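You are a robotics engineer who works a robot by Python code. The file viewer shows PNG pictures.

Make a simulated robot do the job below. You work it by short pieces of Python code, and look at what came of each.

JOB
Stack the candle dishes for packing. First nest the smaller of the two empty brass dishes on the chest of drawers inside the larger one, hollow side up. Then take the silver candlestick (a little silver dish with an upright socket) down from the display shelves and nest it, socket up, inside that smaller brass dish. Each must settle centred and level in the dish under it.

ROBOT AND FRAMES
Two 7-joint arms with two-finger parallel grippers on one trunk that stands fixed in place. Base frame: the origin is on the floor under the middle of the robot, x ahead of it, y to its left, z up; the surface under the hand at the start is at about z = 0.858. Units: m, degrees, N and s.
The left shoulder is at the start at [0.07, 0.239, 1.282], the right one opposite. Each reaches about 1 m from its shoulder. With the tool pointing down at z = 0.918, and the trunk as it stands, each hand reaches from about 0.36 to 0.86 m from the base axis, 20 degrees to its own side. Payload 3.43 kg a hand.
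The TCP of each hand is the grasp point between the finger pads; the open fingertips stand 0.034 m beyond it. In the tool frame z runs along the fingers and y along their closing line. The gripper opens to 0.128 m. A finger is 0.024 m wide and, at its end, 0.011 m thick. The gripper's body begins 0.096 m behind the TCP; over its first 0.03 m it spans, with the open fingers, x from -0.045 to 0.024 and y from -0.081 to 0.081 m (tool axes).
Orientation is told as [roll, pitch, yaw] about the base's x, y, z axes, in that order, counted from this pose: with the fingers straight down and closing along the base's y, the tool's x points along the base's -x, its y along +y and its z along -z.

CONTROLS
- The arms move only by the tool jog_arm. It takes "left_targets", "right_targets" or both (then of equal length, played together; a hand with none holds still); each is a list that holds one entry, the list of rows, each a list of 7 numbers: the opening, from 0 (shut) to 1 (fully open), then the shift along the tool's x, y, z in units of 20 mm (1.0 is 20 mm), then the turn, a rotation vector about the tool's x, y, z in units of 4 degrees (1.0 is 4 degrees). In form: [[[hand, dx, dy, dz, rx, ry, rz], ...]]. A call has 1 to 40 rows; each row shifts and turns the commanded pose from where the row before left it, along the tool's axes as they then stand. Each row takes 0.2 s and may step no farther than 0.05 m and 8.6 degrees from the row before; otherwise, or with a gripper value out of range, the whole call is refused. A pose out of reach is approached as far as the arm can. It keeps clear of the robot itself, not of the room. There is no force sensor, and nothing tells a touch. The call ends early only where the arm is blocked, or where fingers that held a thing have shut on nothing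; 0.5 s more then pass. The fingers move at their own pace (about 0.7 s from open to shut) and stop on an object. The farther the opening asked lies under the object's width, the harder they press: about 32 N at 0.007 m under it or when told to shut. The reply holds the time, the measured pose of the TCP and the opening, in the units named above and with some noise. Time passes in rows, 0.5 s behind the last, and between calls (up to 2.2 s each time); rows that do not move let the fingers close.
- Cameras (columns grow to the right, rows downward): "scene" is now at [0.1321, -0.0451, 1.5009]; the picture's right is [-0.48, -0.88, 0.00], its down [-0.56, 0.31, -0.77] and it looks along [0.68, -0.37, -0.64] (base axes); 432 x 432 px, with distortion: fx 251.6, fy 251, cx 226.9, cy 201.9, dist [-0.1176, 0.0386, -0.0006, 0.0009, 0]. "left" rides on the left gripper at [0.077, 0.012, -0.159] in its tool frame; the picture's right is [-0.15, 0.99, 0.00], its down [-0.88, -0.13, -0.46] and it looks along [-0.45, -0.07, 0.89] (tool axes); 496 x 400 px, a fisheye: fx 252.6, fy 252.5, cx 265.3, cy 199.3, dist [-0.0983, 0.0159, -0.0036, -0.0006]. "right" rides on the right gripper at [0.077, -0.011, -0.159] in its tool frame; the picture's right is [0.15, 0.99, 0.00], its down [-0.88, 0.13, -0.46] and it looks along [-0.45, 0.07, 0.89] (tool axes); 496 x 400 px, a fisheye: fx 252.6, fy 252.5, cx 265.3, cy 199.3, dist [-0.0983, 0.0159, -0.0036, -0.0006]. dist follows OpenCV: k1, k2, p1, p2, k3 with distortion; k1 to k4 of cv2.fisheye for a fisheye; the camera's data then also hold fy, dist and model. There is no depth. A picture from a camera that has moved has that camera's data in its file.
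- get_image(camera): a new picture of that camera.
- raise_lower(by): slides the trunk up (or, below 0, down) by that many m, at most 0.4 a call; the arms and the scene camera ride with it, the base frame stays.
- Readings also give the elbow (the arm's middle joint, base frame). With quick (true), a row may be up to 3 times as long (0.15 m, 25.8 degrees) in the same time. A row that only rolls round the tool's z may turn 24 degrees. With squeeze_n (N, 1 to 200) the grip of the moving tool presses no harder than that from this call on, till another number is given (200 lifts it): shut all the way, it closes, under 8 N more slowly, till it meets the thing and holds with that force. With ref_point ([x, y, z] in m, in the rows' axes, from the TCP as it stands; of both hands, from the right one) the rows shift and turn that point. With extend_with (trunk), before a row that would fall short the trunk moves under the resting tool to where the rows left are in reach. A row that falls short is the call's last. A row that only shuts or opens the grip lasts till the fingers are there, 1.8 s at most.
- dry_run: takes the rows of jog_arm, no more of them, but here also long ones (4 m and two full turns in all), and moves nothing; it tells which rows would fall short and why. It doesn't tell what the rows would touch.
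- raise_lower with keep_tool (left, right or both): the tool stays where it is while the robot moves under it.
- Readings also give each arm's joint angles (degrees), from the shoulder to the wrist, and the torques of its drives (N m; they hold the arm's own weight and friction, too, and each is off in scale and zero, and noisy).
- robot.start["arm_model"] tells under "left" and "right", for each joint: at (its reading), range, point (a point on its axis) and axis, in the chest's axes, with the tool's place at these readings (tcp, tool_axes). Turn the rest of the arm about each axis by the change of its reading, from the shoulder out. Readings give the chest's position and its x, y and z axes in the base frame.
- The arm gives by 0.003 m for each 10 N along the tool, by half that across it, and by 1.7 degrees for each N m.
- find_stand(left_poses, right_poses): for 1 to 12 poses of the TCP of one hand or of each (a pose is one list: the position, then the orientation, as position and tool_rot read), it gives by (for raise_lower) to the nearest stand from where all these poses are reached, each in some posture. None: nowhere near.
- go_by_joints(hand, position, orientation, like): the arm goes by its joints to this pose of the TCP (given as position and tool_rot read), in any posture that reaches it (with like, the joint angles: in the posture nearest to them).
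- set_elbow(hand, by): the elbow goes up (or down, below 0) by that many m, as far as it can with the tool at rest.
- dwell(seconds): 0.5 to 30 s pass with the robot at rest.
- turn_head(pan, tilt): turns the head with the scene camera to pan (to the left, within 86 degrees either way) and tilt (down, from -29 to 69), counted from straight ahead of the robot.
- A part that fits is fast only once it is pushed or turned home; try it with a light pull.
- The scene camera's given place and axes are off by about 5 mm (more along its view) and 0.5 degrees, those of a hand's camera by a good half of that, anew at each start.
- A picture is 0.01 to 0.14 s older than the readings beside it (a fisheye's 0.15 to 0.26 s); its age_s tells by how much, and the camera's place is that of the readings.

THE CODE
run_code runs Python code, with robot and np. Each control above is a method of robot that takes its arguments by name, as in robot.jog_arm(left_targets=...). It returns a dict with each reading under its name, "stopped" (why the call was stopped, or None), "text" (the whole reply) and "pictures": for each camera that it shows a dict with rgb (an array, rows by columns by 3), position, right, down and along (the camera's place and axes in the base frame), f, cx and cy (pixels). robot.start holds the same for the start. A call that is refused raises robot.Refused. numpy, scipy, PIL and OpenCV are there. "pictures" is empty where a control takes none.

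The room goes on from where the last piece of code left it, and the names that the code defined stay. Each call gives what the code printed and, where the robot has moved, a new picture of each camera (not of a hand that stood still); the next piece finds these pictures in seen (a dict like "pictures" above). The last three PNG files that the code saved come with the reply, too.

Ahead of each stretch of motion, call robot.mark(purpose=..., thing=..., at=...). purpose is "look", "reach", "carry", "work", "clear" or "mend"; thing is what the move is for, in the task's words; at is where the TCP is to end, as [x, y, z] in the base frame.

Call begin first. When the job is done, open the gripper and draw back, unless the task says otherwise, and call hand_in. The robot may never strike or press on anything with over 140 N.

Request:
begin()

```text
The code runs in /workdir/runs/start0.
clock: 0.0
left_position: [0.589, 0.0385, 1.5469]
left_tool_rot: [0.0, 0.0, 0.1]
left_opening: 0.1283
left_joint angles: [144.0, -1.6, -123.9, 38.0, -31.6, 114.8, -143.9]
left_joint torques: [23.79, 5.16, 2.49, -5.25, -0.28, 0.13, 0.23]
left_elbow: [0.3336, 0.2, 1.6167]
right_position: [0.4481, -0.3827, 1.4814]
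right_tool_rot: [0.1, 0.1, -0.1]
right_opening: 0.1281
right_joint angles: [-12.1, 136.5, 42.1, 89.4, -42.3, 107.6, -149.8]
right_joint torques: [10.07, 15.87, 6.53, -5.05, -0.19, 0.1, -0.1]
right_elbow: [0.1634, -0.5194, 1.5961]
trunk travel left (down, up): [-0.762, 0.178]
chest position: [0.0045, -0.0022, 1.2822]
chest axes: [[1.0, -0.0002, -0.0032], [0.0002, 1.0, 0.0015], [0.0032, -0.0015, 1.0]]
head pan, tilt: [-28.9, 39.2]
at 0 s; pictures: scene, right, left
```

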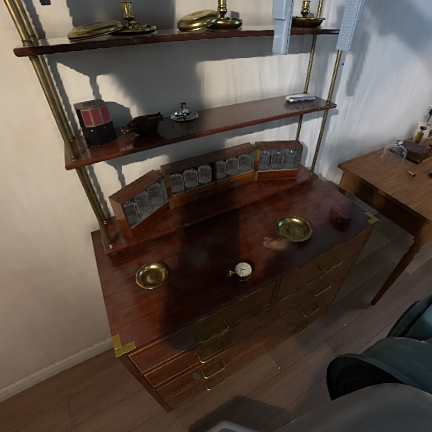

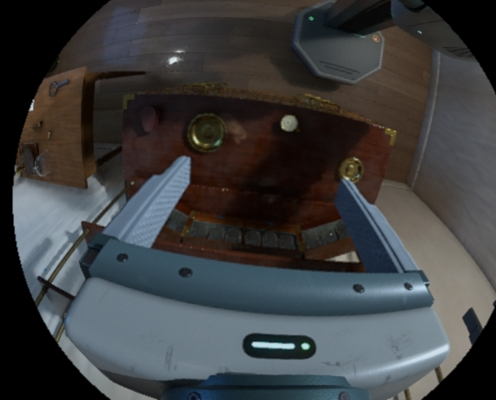

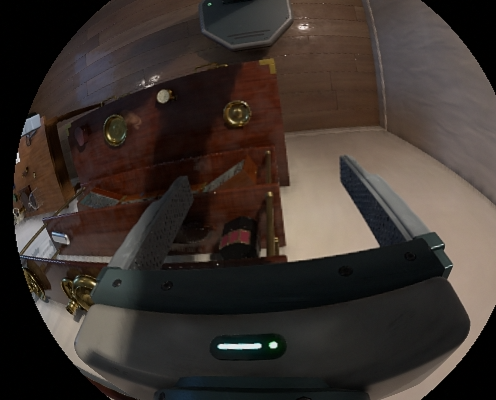

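```python
import cv2, os
from PIL import Image
print(os.getcwd())
print(robot.start.keys())
print(robot.start['text'])
print(robot.start['arm_model'])
for k,v in robot.start['pictures'].items():
    print(k,{a:b for a,b in v.items() if a!='rgb'})
    Image.fromarray(v['rgb']).resize((v['rgb'].shape[1]*3,v['rgb'].shape[0]*3),Image.LANCZOS).save(k+'0.png')
P0=robot.start['pictures']
```

```text
/workdir/runs/start0
dict_keys(['stopped', 'text', 'clock', 'left_position', 'left_tool_rot', 'left_opening', 'left_joint angles', 'left_joint torques', 'left_elbow', 'right_position', 'right_tool_rot', 'right_opening', 'right_joint angles', 'right_joint torques', 'right_elbow', 'trunk travel left (down, up)', 'chest position', 'chest axes', 'head pan, tilt', 'pictures', 'arm_model'])
clock: 0.0
left_position: [0.589, 0.0385, 1.5469]
left_tool_rot: [0.0, 0.0, 0.1]
left_opening: 0.1283
left_joint angles: [144.0, -1.6, -123.9, 38.0, -31.6, 114.8, -143.9]
left_joint torques: [23.79, 5.16, 2.49, -5.25, -0.28, 0.13, 0.23]
left_elbow: [0.3336, 0.2, 1.6167]
right_position: [0.4481, -0.3827, 1.4814]
right_tool_rot: [0.1, 0.1, -0.1]
right_opening: 0.1281
right_joint angles: [-12.1, 136.5, 42.1, 89.4, -42.3, 107.6, -149.8]
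right_joint torques: [10.07, 15.87, 6.53, -5.05, -0.19, 0.1, -0.1]
right_elbow: [0.1634, -0.5194, 1.5961]
trunk travel left (down, up): [-0.762, 0.178]
chest position: [0.0045, -0.0022, 1.2822]
chest axes: [[1.0, -0.0002, -0.0032], [0.0002, 1.0, 0.0015], [0.0032, -0.0015, 1.0]]
head pan, tilt: [-28.9, 39.2]
{'left': {'at': [144.03, -1.61, -123.92, 38.01, -31.64, 114.84, -143.89], 'range': [[-66.0, 170.0], [-23.0, 147.0], [-147.0, 147.0], [2.0, 144.0], [-164.0, 164.0], [-115.0, 115.0], [-172.0, 172.0]], 'point': [[0.0658, 0.1652, 0.0003], [0.0658, 0.2414, 0.0002], [0.141, 0.2379, 0.1044], [0.3306, 0.2028, 0.3364], [0.4098, 0.1662, 0.4075], [0.5771, 0.0444, 0.5053], [0.5774, 0.0442, 0.4503]], 'axis': [[0.0, -1.0, 0.0015], [-0.8112, 0.0009, 0.5848], [-0.5845, 0.027, -0.8109], [0.6823, 0.5571, -0.4733], [-0.7309, 0.5323, -0.4271], [0.5883, 0.8087, 0.0012], [-0.0069, 0.0036, 1.0]], 'slides': [False, False, False, False, False, False, False], 'tcp': [0.5787, 0.0435, 0.2693], 'tool_axes': [[-1.0, -0.0013, -0.0069], [-0.0013, 1.0, -0.0036], [0.0069, -0.0036, -1.0]]}, 'right': {'at': [-12.06, 136.47, 42.09, 89.4, -42.3, 107.57, -149.8], 'range': [[-66.0, 170.0], [-23.0, 147.0], [-147.0, 147.0], [2.0, 144.0], [-164.0, 164.0], [-115.0, 115.0], [-172.0, 172.0]], 'point': [[0.0658, -0.1613, 0.0008], [0.0658, -0.2375, 0.0009], [0.085, -0.3259, 0.0923], [0.1565, -0.5162, 0.3151], [0.2497, -0.4872, 0.3711], [0.4381, -0.3775, 0.4411], [0.4384, -0.3776, 0.3861]], 'axis': [[0.0, -1.0, 0.0015], [-0.9786, 0.0003, 0.2057], [0.1492, -0.6876, 0.7106], [-0.5508, 0.539, 0.6373], [0.8227, 0.4792, 0.3057], [-0.502, 0.8649, -0.0047], [0.0059, -0.002, -1.0]], 'slides': [False, False, False, False, False, False, False], 'tcp': [0.4395, -0.378, 0.2051], 'tool_axes': [[-1.0, 0.0011, -0.0059], [0.0011, 1.0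, -0.002], [0.0059, -0.002, -1.0]]}}
scene {'position': array([ 0.1321, -0.0451,  1.5009]), 'right': array([-4.840e-01, -8.751e-01,  2.000e-04]), 'down': array([-0.5559,  0.3072, -0.7724]), 'along': array([ 0.6758, -0.374 , -0.6351]), 'f': 251.6, 'cx': 226.9, 'cy': 201.9, 'fy': 251.0, 'dist': array([-0.1176,  0.0386, -0.0006,  0.0009,  0.    ]), 'model': 'radial', 'age_s': 0.115}
right {'position': array([ 0.372 , -0.3933,  1.6413]), 'right': array([-0.1446,  0.9895,  0.0025]), 'down': array([0.8812, 0.1277, 0.4552]), 'along': array([ 0.4501,  0.0681, -0.8904]), 'f': 252.6, 'cx': 265.3, 'cy': 199.3, 'fy': 252.5, 'dist': array([-0.0983,  0.0159, -0.0036, -0.0006]), 'model': 'fisheye', 'age_s': 0.218}
left {'position': array([0.5111, 0.0476, 1.7067]), 'right': array([ 1.453e-01,  9.894e-01, -6.000e-04]), 'down': array([ 0.8799, -0.129 ,  0.4573]), 'along': array([ 0.4523, -0.0669, -0.8893]), 'f': 252.6, 'cx': 265.3, 'cy': 199.3, 'fy': 252.5, 'dist': array([-0.0983,  0.0159, -0.0036, -0.0006]), 'model': 'fisheye', 'age_s': 0.215}
at 0 s; pictures: scene0.png, right0.png, left0.png
```

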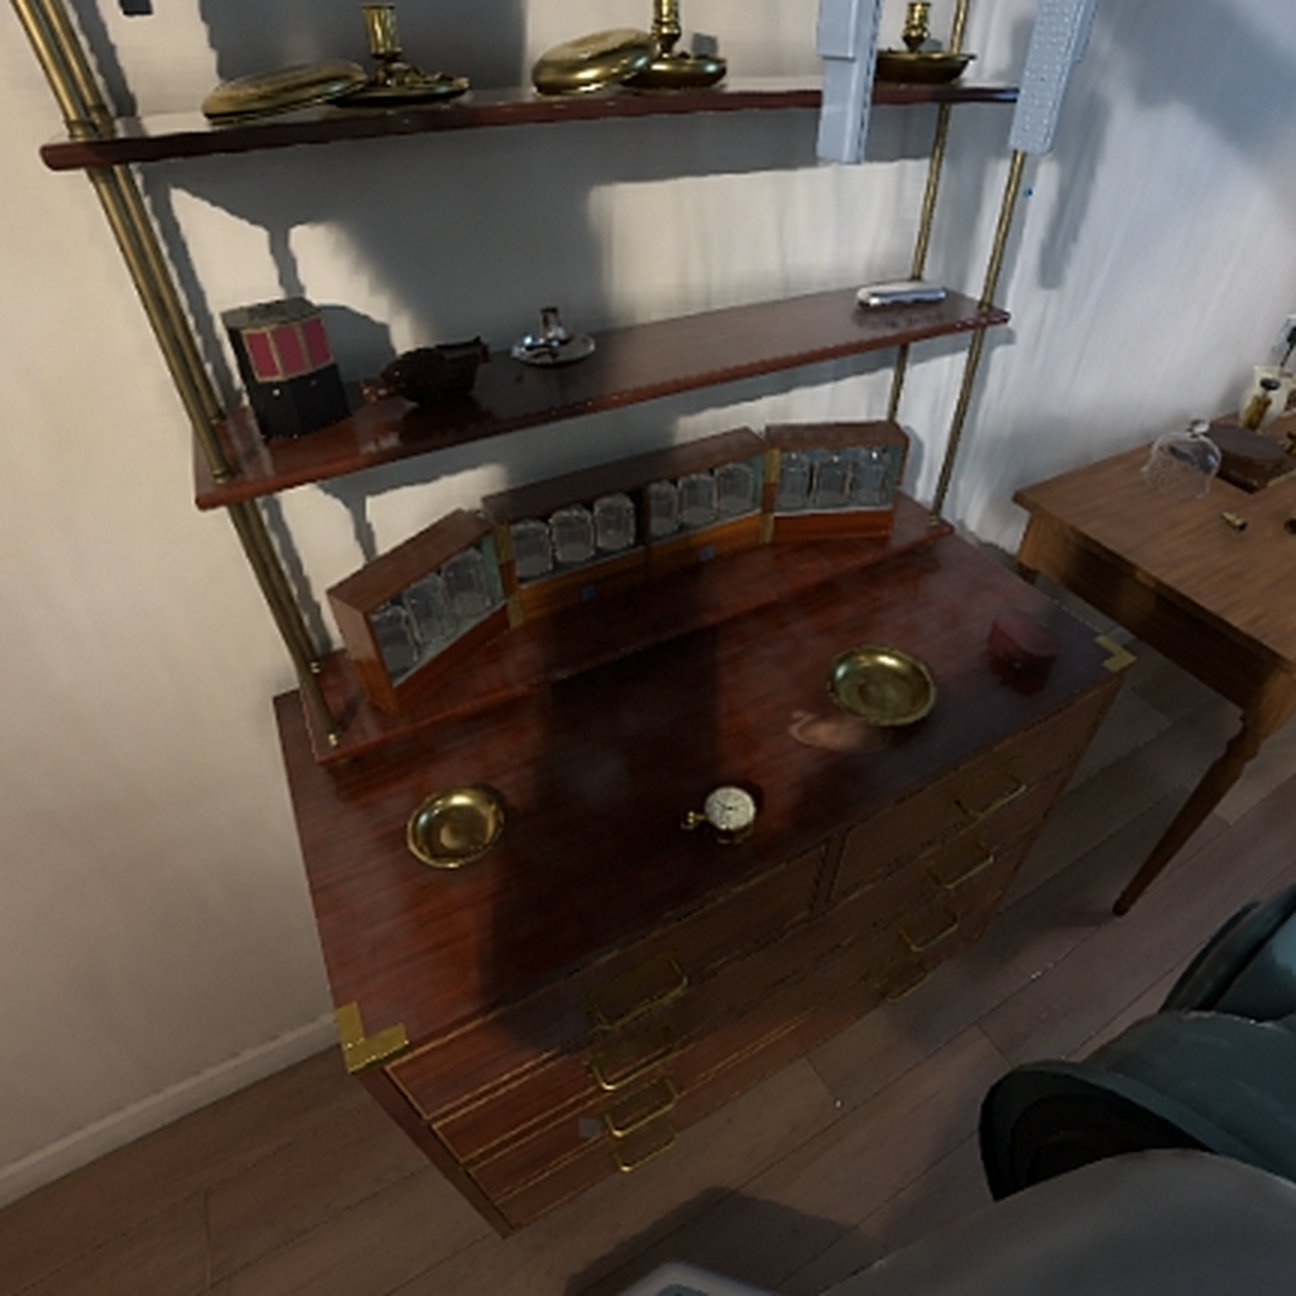

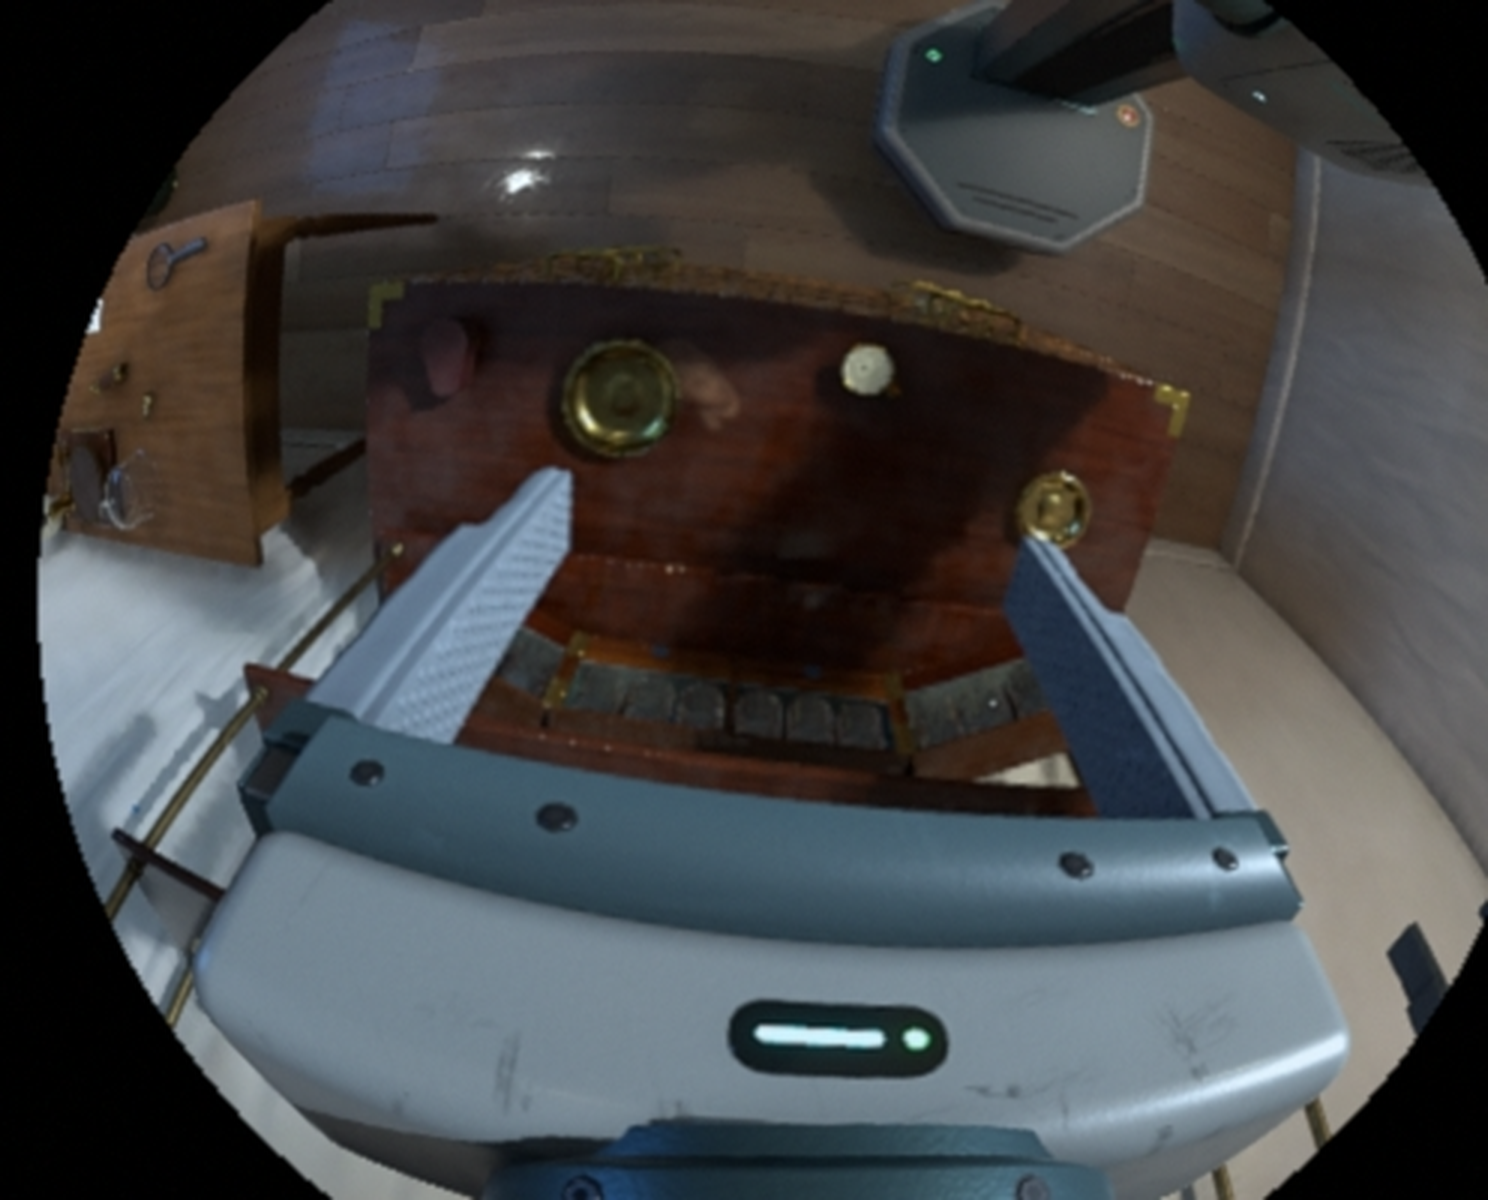

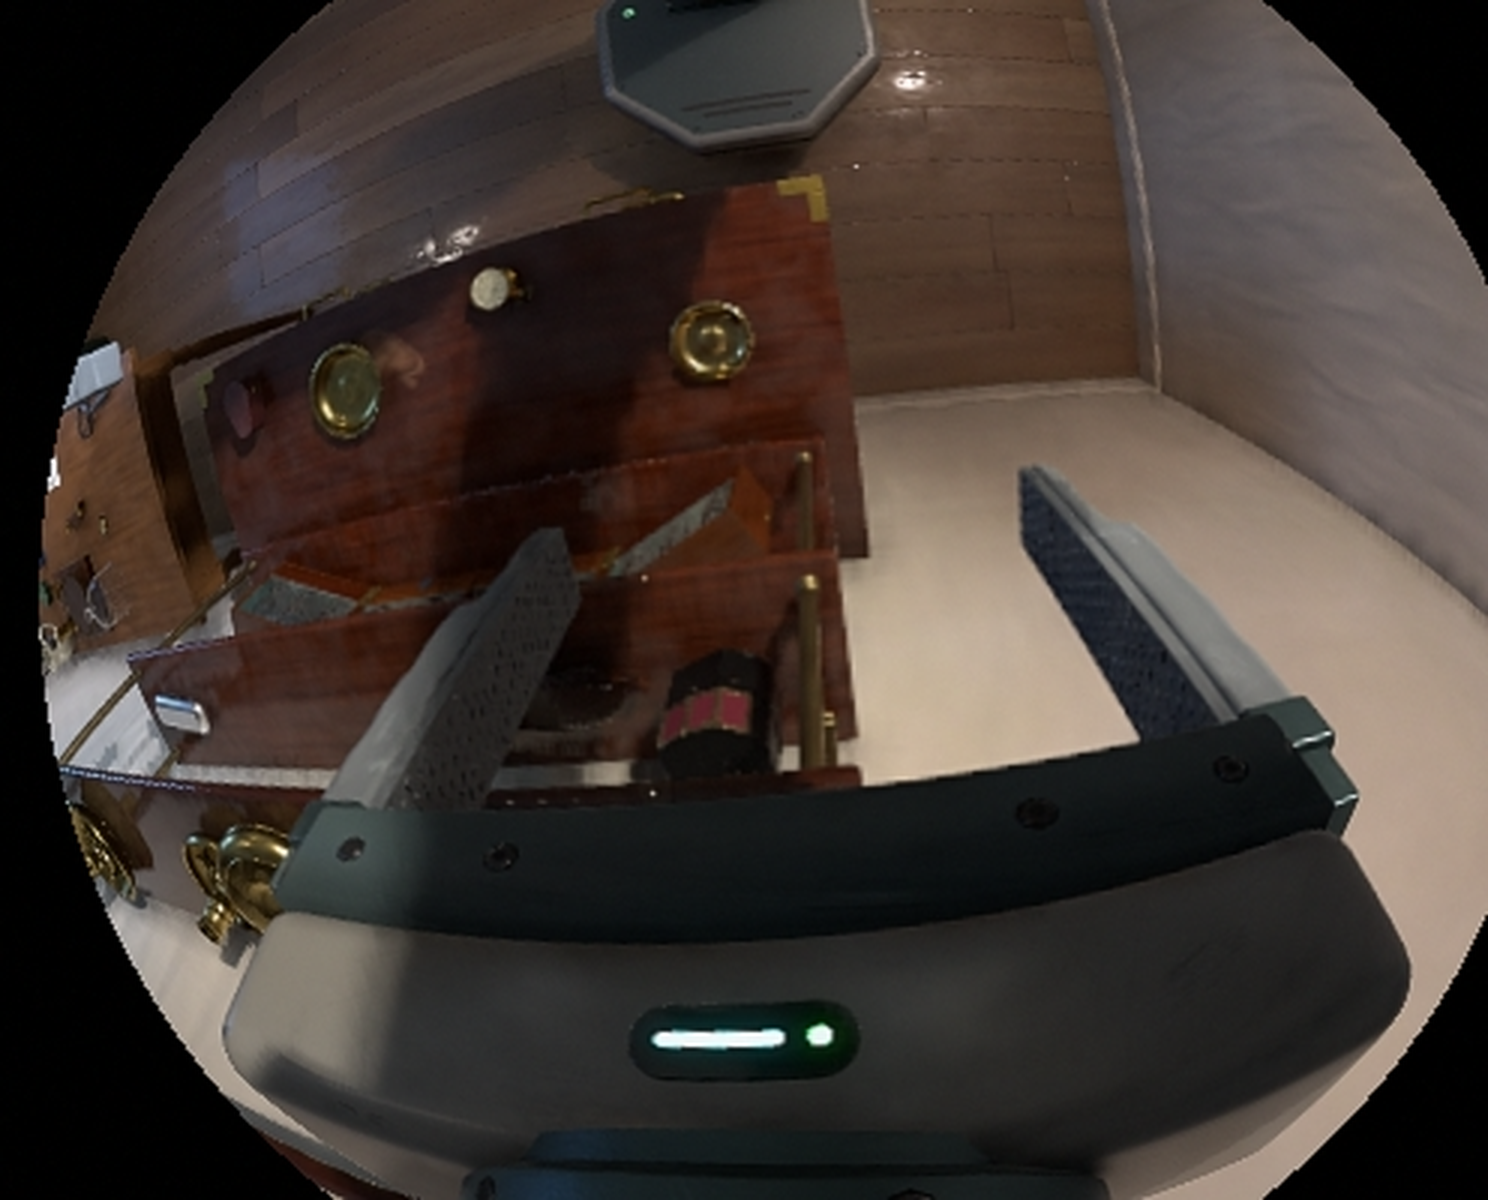

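```python
from scipy.spatial.transform import Rotation as Rot
from scipy.optimize import least_squares
def Kof(c): return np.array([[c['f'],0,c['cx']],[0,c.get('fy',c['f']),c['cy']],[0,0,1.]])
def Rof(c):
    R=np.array([c['right'],c['down'],c['along']]); U,_,V=np.linalg.svd(R); return U@V
def ray(c,uv):
    uv=np.array(uv,float).reshape(-1,1,2)
    if c['model']=='fisheye': n=cv2.fisheye.undistortPoints(uv,Kof(c),np.array(c['dist'],float))
    else: n=cv2.undistortPointsIter(uv,Kof(c),np.array(c['dist'],float),None,None,(3,100,1e-9)) if hasattr(cv2,'undistortPointsIter') else cv2.undistortPoints(uv,Kof(c),np.array(c['dist'],float))
    n=n.reshape(-1,2); d=np.c_[n,np.ones(len(n))]@Rof(c)
    d/=np.linalg.norm(d,axis=1)[:,None]
    return d if len(d)>1 else d[0]
def proj(c,X):
    X=np.array(X,float); one=X.ndim==1
    Q=(X.reshape(-1,3)-c['position'])@Rof(c).T
    k=c['dist']
    if c['model']=='fisheye':
        r=np.hypot(Q[:,0],Q[:,1])+1e-12; t=np.arctan2(r,Q[:,2]); td=t*(1+k[0]*t**2+k[1]*t**4+k[2]*t**6+k[3]*t**8)
        x=Q[:,0]/r*td;y=Q[:,1]/r*td
    else:
        a=Q[:,0]/Q[:,2];b=Q[:,1]/Q[:,2];r2=a*a+b*b;s=1+k[0]*r2+k[1]*r2**2+k[4]*r2**3
        x=a*s+2*k[2]*a*b+k[3]*(r2+2*a*a);y=b*s+k[2]*(r2+2*b*b)+2*k[3]*a*b
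    o=np.c_[c['f']*x+c['cx'],c['fy']*y+c['cy']]
    return o[0] if one else o
def onz(c,uv,z):
    d=ray(c,uv); return c['position']+d*((z-c['position'][2])/d[...,2])[...,None]
def tri(obs):
    A=np.zeros((3,3));b=np.zeros(3)
    for c,uv in obs:
        d=ray(c,uv);M=np.eye(3)-np.outer(d,d);A+=M;b+=M@c['position']
    X=np.linalg.solve(A,b)
    return X.round(4),[ (proj(c,X)-np.array(uv)).round(1) for c,uv in obs]
def avg(cam,n=8):
    ims=[robot.get_image(camera=cam)['pictures'][cam] for i in range(n)]
    c=dict(ims[-1]); c['rgb']=np.mean([i['rgb'].astype(float) for i in ims],0)
    for k in ['position','right','down','along']: c[k]=np.mean([i[k] for i in ims],0)
    return c
def crop(c,u,v,h,S=None,gamma=0.7,pts=None,grid=True,w=None):
    w=w or h
    S=S or max(1,int(1000/(2*max(h,w))))
    u0=int(round(u-w));v0=int(round(v-h))
    M=np.array([[S,0,-u0*S],[0,S,-v0*S]],float)
    im=cv2.warpAffine(np.asarray(c['rgb'],np.float32),M,(2*w*S,2*h*S),flags=cv2.INTER_CUBIC)
    im=(255*(np.clip(im,0,255)/255)**gamma).astype(np.uint8)
    if grid:
        st=5 if h<=25 else 10 if h<=60 else 20
        for x in range(u0,u0+2*w):
            if x%st==0: cv2.line(im,((x-u0)*S,0),((x-u0)*S,8),(255,255,0),1);cv2.putText(im,str(x),((x-u0)*S-12,22),0,0.4,(255,255,0))
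        for y in range(v0,v0+2*h):
            if y%st==0: cv2.line(im,(0,(y-v0)*S),(8,(y-v0)*S),(255,255,0),1);cv2.putText(im,str(y),(10,(y-v0)*S+4),0,0.4,(255,255,0))
    if pts is not None:
        cols=[(0,255,0),(255,0,255),(0,255,255),(255,128,0),(255,255,255)]
        for i,pp in enumerate(pts):
            for p in np.array(pp).reshape(-1,2):
                cv2.circle(im,(int(round((p[0]-u0)*S)),int(round((p[1]-v0)*S))),1,cols[i%5],-1)
    return im
def save(name,*ims): Image.fromarray(np.hstack(ims)).save(name+'.png')
A0={k:avg(k) for k in ['scene','left','right']}
s,l,r=A0['scene'],A0['left'],A0['right']
save('a',crop(s,184,112,22))
save('b',crop(s,152,275,25,10),crop(l,237,113,25,10),crop(r,351,170,25,10))
save('c',crop(s,293,228,25,10),crop(l,115,130,25,10),crop(r,207,132,25,10))
print(tri([(s,(151.8,275)),(l,(236.7,113.5)),(r,(351,170))]))
print(tri([(s,(293.5,228)),(l,(115,130)),(r,(206.5,132.5))]))
print(tri([(s,(243,268.7)),(l,(163,96)),(r,(289,123))]))
```

```text
(array([ 0.6059, -0.0604,  0.876 ]), [array([ 1.5, -0.1]), array([0.6, 0.4]), array([ 0.7, -0. ])])
(array([ 0.5494, -0.5461,  0.8846]), [array([ 1.8, -0.1]), array([0.4, 0.8]), array([1.3, 0. ])])
(array([ 0.485 , -0.2996,  0.8957]), [array([1.9, 0.1]), array([0.4, 0.8]), array([1.2, 0. ])])
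at 0 s; pictures: a.png, b.png, c.png
```

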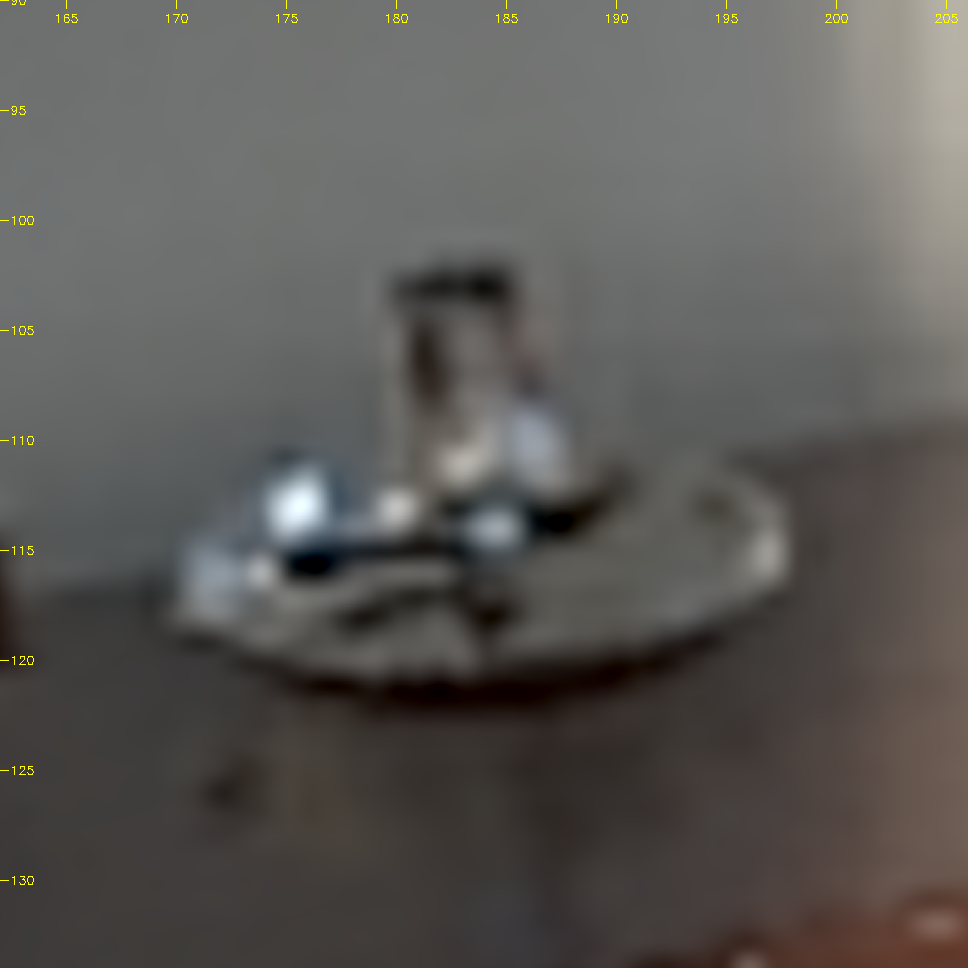

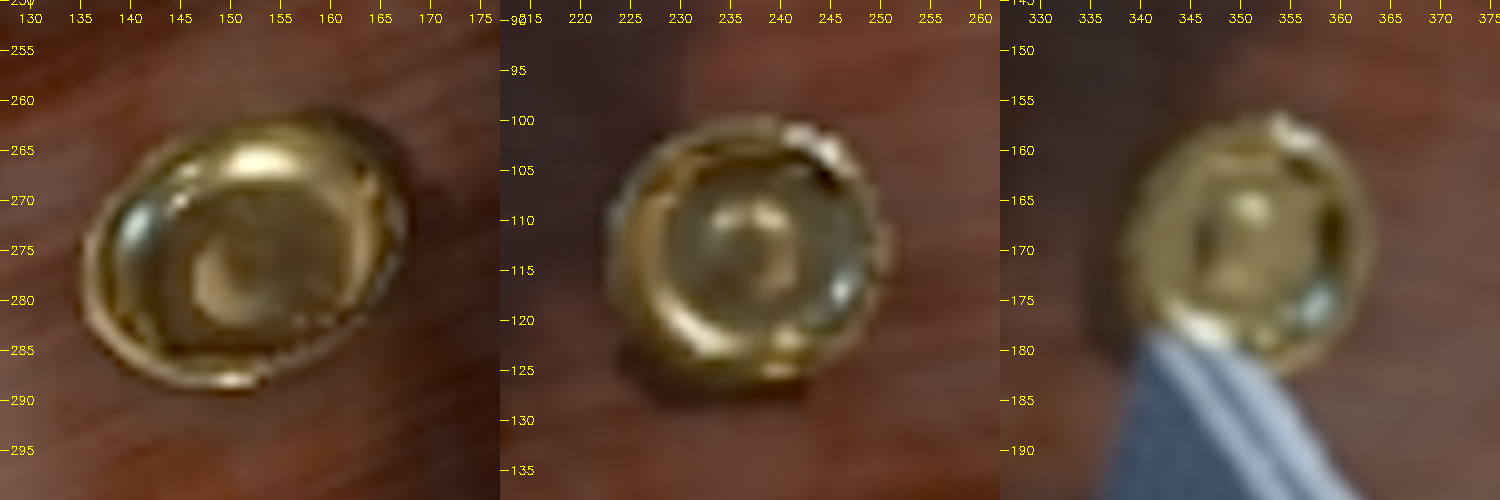

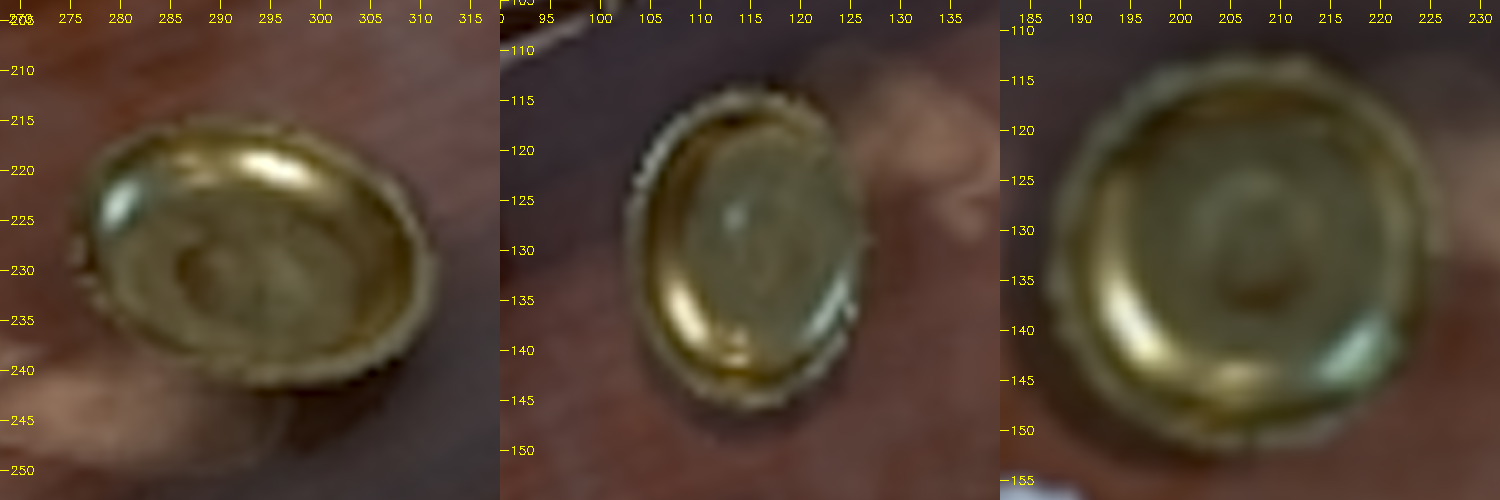

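```python
def circ(x,y,z,R,n=72):
    t=np.linspace(0,2*np.pi,n,endpoint=False); return np.c_[x+R*np.cos(t),y+R*np.sin(t),np.full(n,z)]
def fitcirc(obs,x0,z=None):
    def f(p):
        zz=p[2] if z is None else z
        o=[]
        for c,uv in obs:
            X=onz(c,np.array(uv,float),zz); d=X[:,:2]-p[:2]; n=np.linalg.norm(d,axis=1)
            C=proj(c,circ(p[0],p[1],zz,p[3],1440))
            D=np.linalg.norm(np.array(uv)[:,None]-C[None],axis=2); i=D.argmin(1)
            T=C[(i+1)%1440]-C[i-1];T/=np.linalg.norm(T,axis=1)[:,None];e=np.array(uv)-C[i]
            o+=list(e[:,0]*T[:,1]-e[:,1]*T[:,0])
        return np.array(o+[ (p[2]-zz)*100])
    q=least_squares(f,x0,diff_step=1e-4); return q.x.round(4),np.sqrt(np.mean(q.fun**2)).round(2)
oS=[(s,[(135.2,277),(139,268),(146,263),(155,261.3),(164,264.5),(167.8,272),(164.5,281.5),(157,287),(148,289),(139,285.5)]),(l,[(222.7,113),(227,103.5),(237,99.7),(246,102.8),(250.8,112),(247,122),(237,126.5),(227,123)]),(r,[(338.5,171),(342,161),(352,156.8),(360,160),(363.3,169),(360,179),(353,182.7)])]
oL=[(s,[(275.3,226),(279,218.5),(290,214.5),(302,217),(309,223),(311.7,230),(308,238),(297,241.7),(285,239),(278,233.5)]),(l,[(102.5,129),(105.5,118),(115,113.7),(123,118),(126.5,129),(124,140),(115,145.7),(106,141)]),(r,[(187,133),(192,119),(207,112.3),(220,117),(226,131),(221,145),(206,152),(193,147)])]
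print(fitcirc(oS,[.606,-.06,.876,.047]),fitcirc(oS[1:],[.606,-.06,.876,.047]))
print(fitcirc(oL,[.549,-.546,.88,.06]),fitcirc(oL[1:],[.549,-.546,.88,.06]))
for o in oS: print(fitcirc([o],[.606,-.06,.876,.047],z=.874))
for o in oL: print(fitcirc([o],[.549,-.546,.88,.06],z=.879))
T=lambda *p: (np.array(p)+.5)/3-.5
print('chest FL',tri([(s,T(346,1066)),(l,T(820,176)),(r,T(1189,393))]))
print('chest FR',tri([(s,T(1138,659)),(r,T(369,288))]))
print('chest BL',tri([(s,T(273,697)),(l,T(869,556))]))
print('low FL',tri([(s,T(317,760)),(l,T(823,438))]))
print('mid FL',tri([(s,T(196,500)),(l,T(837,552))]))
print('mid FR',tri([(s,T(1009,315)),(l,T(129,659)),(r,T(246,665))]))
print('mid post FL',tri([(s,T(222,474)),(l,T(808,583))]))
print('mid post FR',tri([(s,T(985,310)),(r,T(262,692))]))
print('top FL',tri([(s,T(41,150)),(l,T(861,770))]))
save('a',crop(l,170,225,50,8,w=90))
save('b',crop(s,180,110,50,8,w=90))
```

```text
(array([ 0.6045, -0.0596,  0.8808,  0.0473]), np.float64(0.79)) (array([ 0.6039, -0.0623,  0.8789,  0.047 ]), np.float64(0.43))
(array([ 0.5498, -0.5479,  0.8847,  0.0648]), np.float64(1.24)) (array([ 0.5461, -0.5503,  0.8891,  0.0647]), np.float64(0.6))
(array([ 0.6112, -0.0563,  0.874 ,  0.0483]), np.float64(0.15))
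(array([ 0.603 , -0.0624,  0.874 ,  0.0471]), np.float64(0.05))
(array([ 0.6078, -0.0611,  0.874 ,  0.048 ]), np.float64(0.29))
(array([ 0.5584, -0.5464,  0.879 ,  0.0648]), np.float64(0.37))
(array([ 0.543 , -0.5567,  0.879 ,  0.0665]), np.float64(0.18))
(array([ 0.5504, -0.553 ,  0.879 ,  0.0651]), np.float64(0.29))
chest FL (array([0.4316, 0.0849, 0.8669]), [array([2.2, 0.6]), array([0.2, 0.4]), array([1. , 0.7])])
chest FR (array([ 0.4368, -0.8892,  0.8575]), [array([1.3, 0.2]), array([0.6, 1. ])])
chest BL (array([0.8895, 0.0844, 0.8716]), [array([ 1.3, -0.7]), array([ 1.3, -0.5])])
low FL (array([0.7253, 0.0469, 0.9105]), [array([ 0.8, -0.5]), array([ 0.8, -0.3])])
mid FL (array([0.7271, 0.0468, 1.2162]), [array([ 1.1, -0.5]), array([ 1.2, -0.4])])
mid FR (array([ 0.7225, -0.8289,  1.2196]), [array([ 2.3, -0.4]), array([0.5, 0.2]), array([1.4, 1.1])])
mid post FL (array([0.7445, 0.0239, 1.224 ]), [array([ 1.3, -0.6]), array([ 1.4, -0.5])])
mid post FR (array([ 0.7572, -0.8239,  1.213 ]), [array([1.6, 0.4]), array([1.2, 1.8])])
top FL (array([0.727 , 0.0467, 1.4529]), [array([ 1.7, -0.5]), array([ 2. , -0.7])])
at 0 s; pictures: a.png, b.png
```

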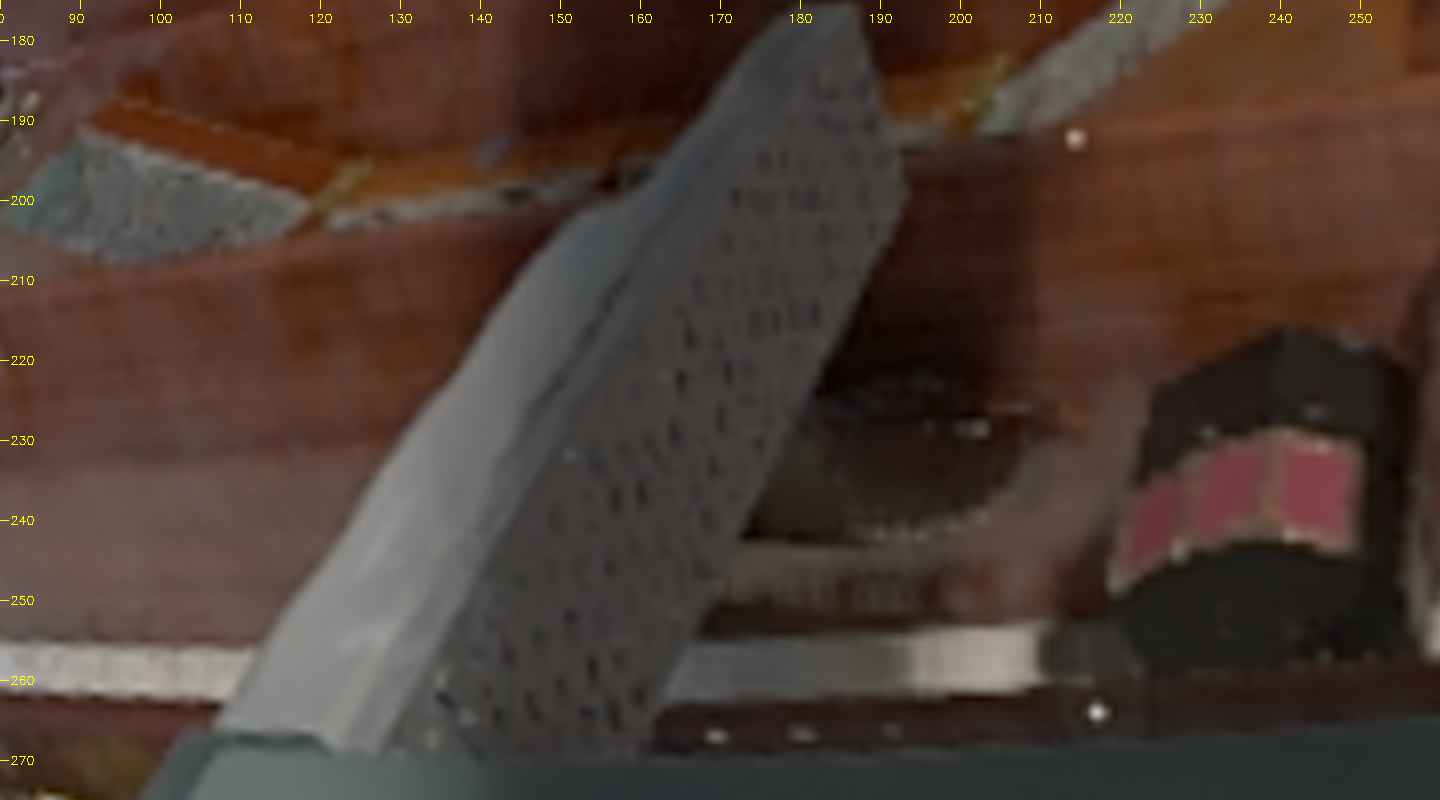

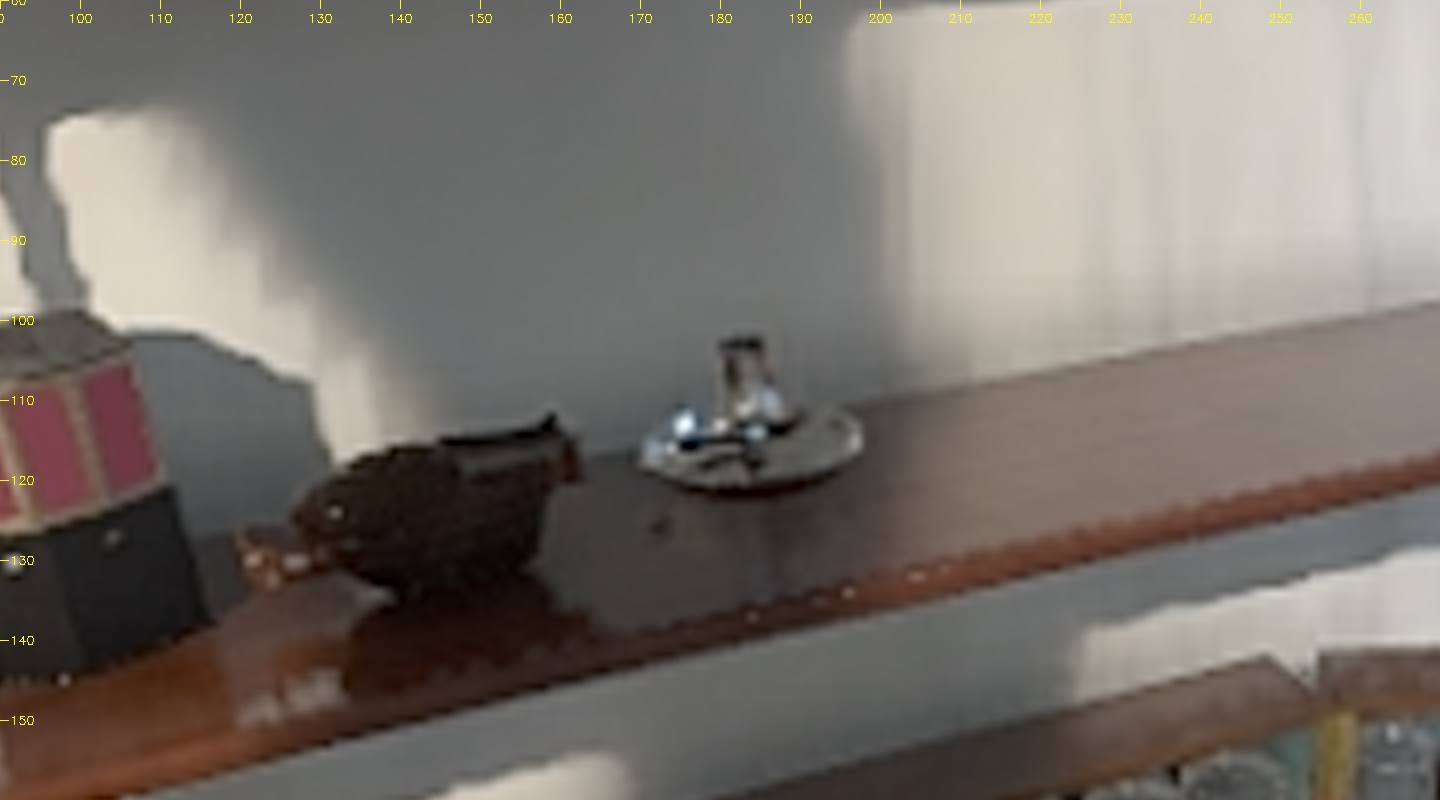

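```python
R0=np.diag([-1.,1,-1])
def Rrpy(rpy): return Rot.from_euler('xyz',rpy,degrees=True).as_matrix()@R0
def rpyR(R): return Rot.from_matrix(R@R0.T).as_euler('xyz',degrees=True)
def rows_from(poses,p,R):
    rows=[]
    for (q,Q,g) in poses:
        rows.append([float(g)]+list(map(float,R.T@(q-p)/0.02))+list(map(float,np.degrees(Rot.from_matrix(R.T@Q).as_rotvec())/4)))
        p,R=q,Q
    return rows
def ease(n):
    t=np.arange(1,n+1)/n; return 0.25*t+0.75*(1-np.cos(np.pi*t))/2
def line(p,R,q,Q,g,n,ctrl=()):
    from math import comb
    C=np.array([p,*ctrl,q],float);m=len(C)-1
    tt=np.linspace(0,1,400);B=sum(comb(m,i)*(tt**i*(1-tt)**(m-i))[:,None]*C[i] for i in range(m+1))
    L=np.r_[0,np.cumsum(np.linalg.norm(np.diff(B,axis=0),axis=1)+1e-12)];L/=L[-1]
    rv=Rot.from_matrix(R.T@Q).as_rotvec()
    return [(np.array([np.interp(u,L,B[:,k]) for k in range(3)]),R@Rot.from_rotvec(rv*u).as_matrix(),g) for u in ease(n)]
x=robot.get_image(camera='right'); print(x.keys()); print(x['text'])
print('candle',onz(s,(183.8,115.8),1.225),onz(s,(170,117.5),1.225),onz(s,(197.7,114),1.225), onz(s,(200,110.3),1.215))
p=np.array(robot.start['right_position']);R=Rrpy(robot.start['right_tool_rot'])
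ps=line(p,R,np.array([.604,-.061,1.0]),R0,1,20)
ps+=line(ps[-1][0],R0,np.array([.604,-.061,.9]),R0,1,3)
ps+=line(ps[-1][0],R0,np.array([.55,-.55,.91]),R0,1,15,ctrl=[(.604,-.061,1.0),(.55,-.55,1.0)])
print(robot.dry_run(right_targets=[rows_from(ps,p,R)]))
```

```text
dict_keys(['stopped', 'text', 'taken', 'pictures'])
taken
candle [ 0.85187665 -0.29294627  1.225     ] [ 0.86029768 -0.25164852  1.225     ] [ 0.84442924 -0.33593133  1.225     ] [ 0.89864487 -0.36714596  1.215     ]
{'stopped': None, 'text': 'right hand would fall short: row 14, 15, 16, 17, 18, 19, 20, 21, 22, 23, 24, 25, 26, 27, 28, 29 (row 14: joint 1, 2 at its end (1 is at the shoulder); short by 0.023 m and 0.0 degrees; another posture of the arm reaches the last pose; with extend_with the robot looks for a place from which the rows are in reach)', 'right hand would fall short': 'row 14, 15, 16, 17, 18, 19, 20, 21, 22, 23, 24, 25, 26, 27, 28, 29 (row 14: joint 1, 2 at its end (1 is at the shoulder); short by 0.023 m and 0.0 degrees; another posture of the arm reaches the last pose; with extend_with the robot looks for a place from which the rows are in reach)', 'pictures': {}}
at 0 s; pictures: scene
```

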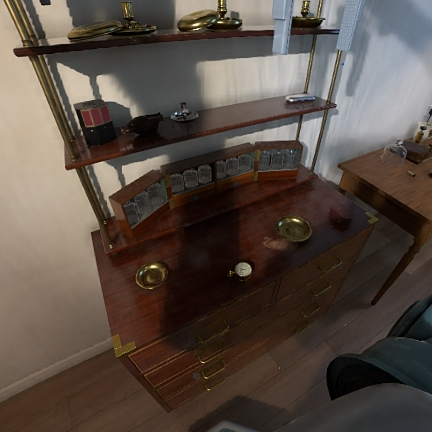

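```python
AM=robot.start['arm_model']
CH=[np.array(robot.start['chest position']),np.array(robot.start['chest axes']).T]
def fk(h,q,dz=0):
    m=AM[h];Rm=np.eye(3);t=np.zeros(3);pts=[]
    for i in range(7):
        a=np.array(m['axis'][i]);pt=np.array(m['point'][i]);pts.append(Rm@pt+t)
        Ri=Rot.from_rotvec(a/np.linalg.norm(a)*np.radians(q[i]-m['at'][i])).as_matrix()
        t=t+Rm@(pt-Ri@pt);Rm=Rm@Ri
    pts.append(Rm@np.array(m['tcp'])+t)
    pts=np.array(pts)@CH[1].T+CH[0]+[0,0,dz]
    return pts[-1],CH[1]@Rm@np.array(m['tool_axes']).T,pts
def ik(h,p,R,q0,w=0.0,dz=0,qref=None):
    rg=np.array(AM[h]['range']);mid=rg.mean(1);hw=(rg[:,1]-rg[:,0])/2
    def f(q):
        a,B,_=fk(h,q,dz)
        return np.r_[(a-p)*100,Rot.from_matrix(R.T@B).as_rotvec()*30,w*((q-mid)/hw)**3 if qref is None else w*(q-qref)/100]
    o=least_squares(f,np.clip(q0,rg[:,0]+.1,rg[:,1]-.1),bounds=(rg[:,0],rg[:,1]),x_scale=30,max_nfev=80)
    return o.x,np.linalg.norm(o.fun[:6])
qR=np.array(robot.start['right_joint angles'])
print(fk('right',qR))
rng=np.random.default_rng(0)
rg=np.array(AM['right']['range'])
for name,pp,rpy in [('small',(.604,-.061,.9),(0,0,0)),('small',(.604,-.061,.9),(0,0,30)),('smallup',(.604,-.061,1.03),(0,0,0)),('large',(.55,-.55,.91),(0,0,0)),('cand',(.84,-.293,1.265),(0,-58,0)),('candput',(.54,-.55,.915),(0,-58,0)),('candput',(.54,-.55,.915),(0,-58,-30))]:
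    sols=[]
    for k in range(6):
        q,e=ik('right',np.array(pp),Rrpy(rpy),rng.uniform(rg[:,0],rg[:,1]),w=.2)
        if e<.05 and not any(np.abs(q-u).max()<10 for u in sols): sols.append(q)
    print(name,rpy)
    for q in sols: print('   ',q.round(0),fk('right',q)[2][3].round(3))
```

```text
(array([ 0.44462387, -0.38047184,  1.48517838]), array([[-1.00002119,  0.00106036,  0.00166885],
       [ 0.00107488,  1.0000024 , -0.0012489 ],
       [-0.00166829, -0.00125296, -1.00002348]]), array([[ 0.0702703 , -0.16351436,  1.28254749],
       [ 0.07025537, -0.23971451,  1.28253319],
       [ 0.08980356, -0.32820662,  1.37377084],
       [ 0.16215143, -0.51873035,  1.59610733],
       [ 0.25556189, -0.48978416,  1.65178456],
       [ 0.44422242, -0.3801491 ,  1.72118398],
       [ 0.44428971, -0.38020779,  1.6661828 ],
       [ 0.44462387, -0.38047184,  1.48517838]]))
small (0, 0, 0)
    [ 80.  21. -98.  92.  80. -79.  72.] [ 0.474 -0.365  1.206]
    [  83.   21. -102.   92.  -98.   76. -107.] [ 0.478 -0.362  1.224]
small (0, 0, 30)
    [  84.   21. -103.   92.  -97.   75. -137.] [ 0.479 -0.361  1.229]
    [ 80.  21. -98.  92.  80. -79.  42.] [ 0.474 -0.365  1.206]
smallup (0, 0, 0)
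    [  95.   22. -100.   96.   94.  -82.   74.] [ 0.478 -0.371  1.313]
large (0, 0, 0)
    [ 90.  -4. 112.  91.  90.  68.  93.] [ 0.5   -0.241  1.273]
    [ 60.  70. -71.  91.  80. -81.  20.] [ 0.227 -0.632  1.205]
cand (0, -58, 0)
    [130. -22. 141.  92. 121.  37.  86.] [ 0.396 -0.102  1.526]
    [-56. 142.  51.  92.  58. -41.  75.] [ 0.372 -0.486  1.464]
    [ 91.  44. -74.  92.  47. -67.  51.] [ 0.401 -0.513  1.295]
candput (0, -58, 0)
    [  4.  88. -44. 114. -19. -27. 105.] [ 0.096 -0.667  1.243]
    [  72.   -2.  115.  114.  -13. -106. -119.] [ 0.475 -0.256  1.139]
    [ 97.  18. 141. 114. 145.  90.  25.] [ 0.473 -0.388  1.306]
candput (0, -58, -30)
at 0 s; pictures: none, as the robot has not moved
```

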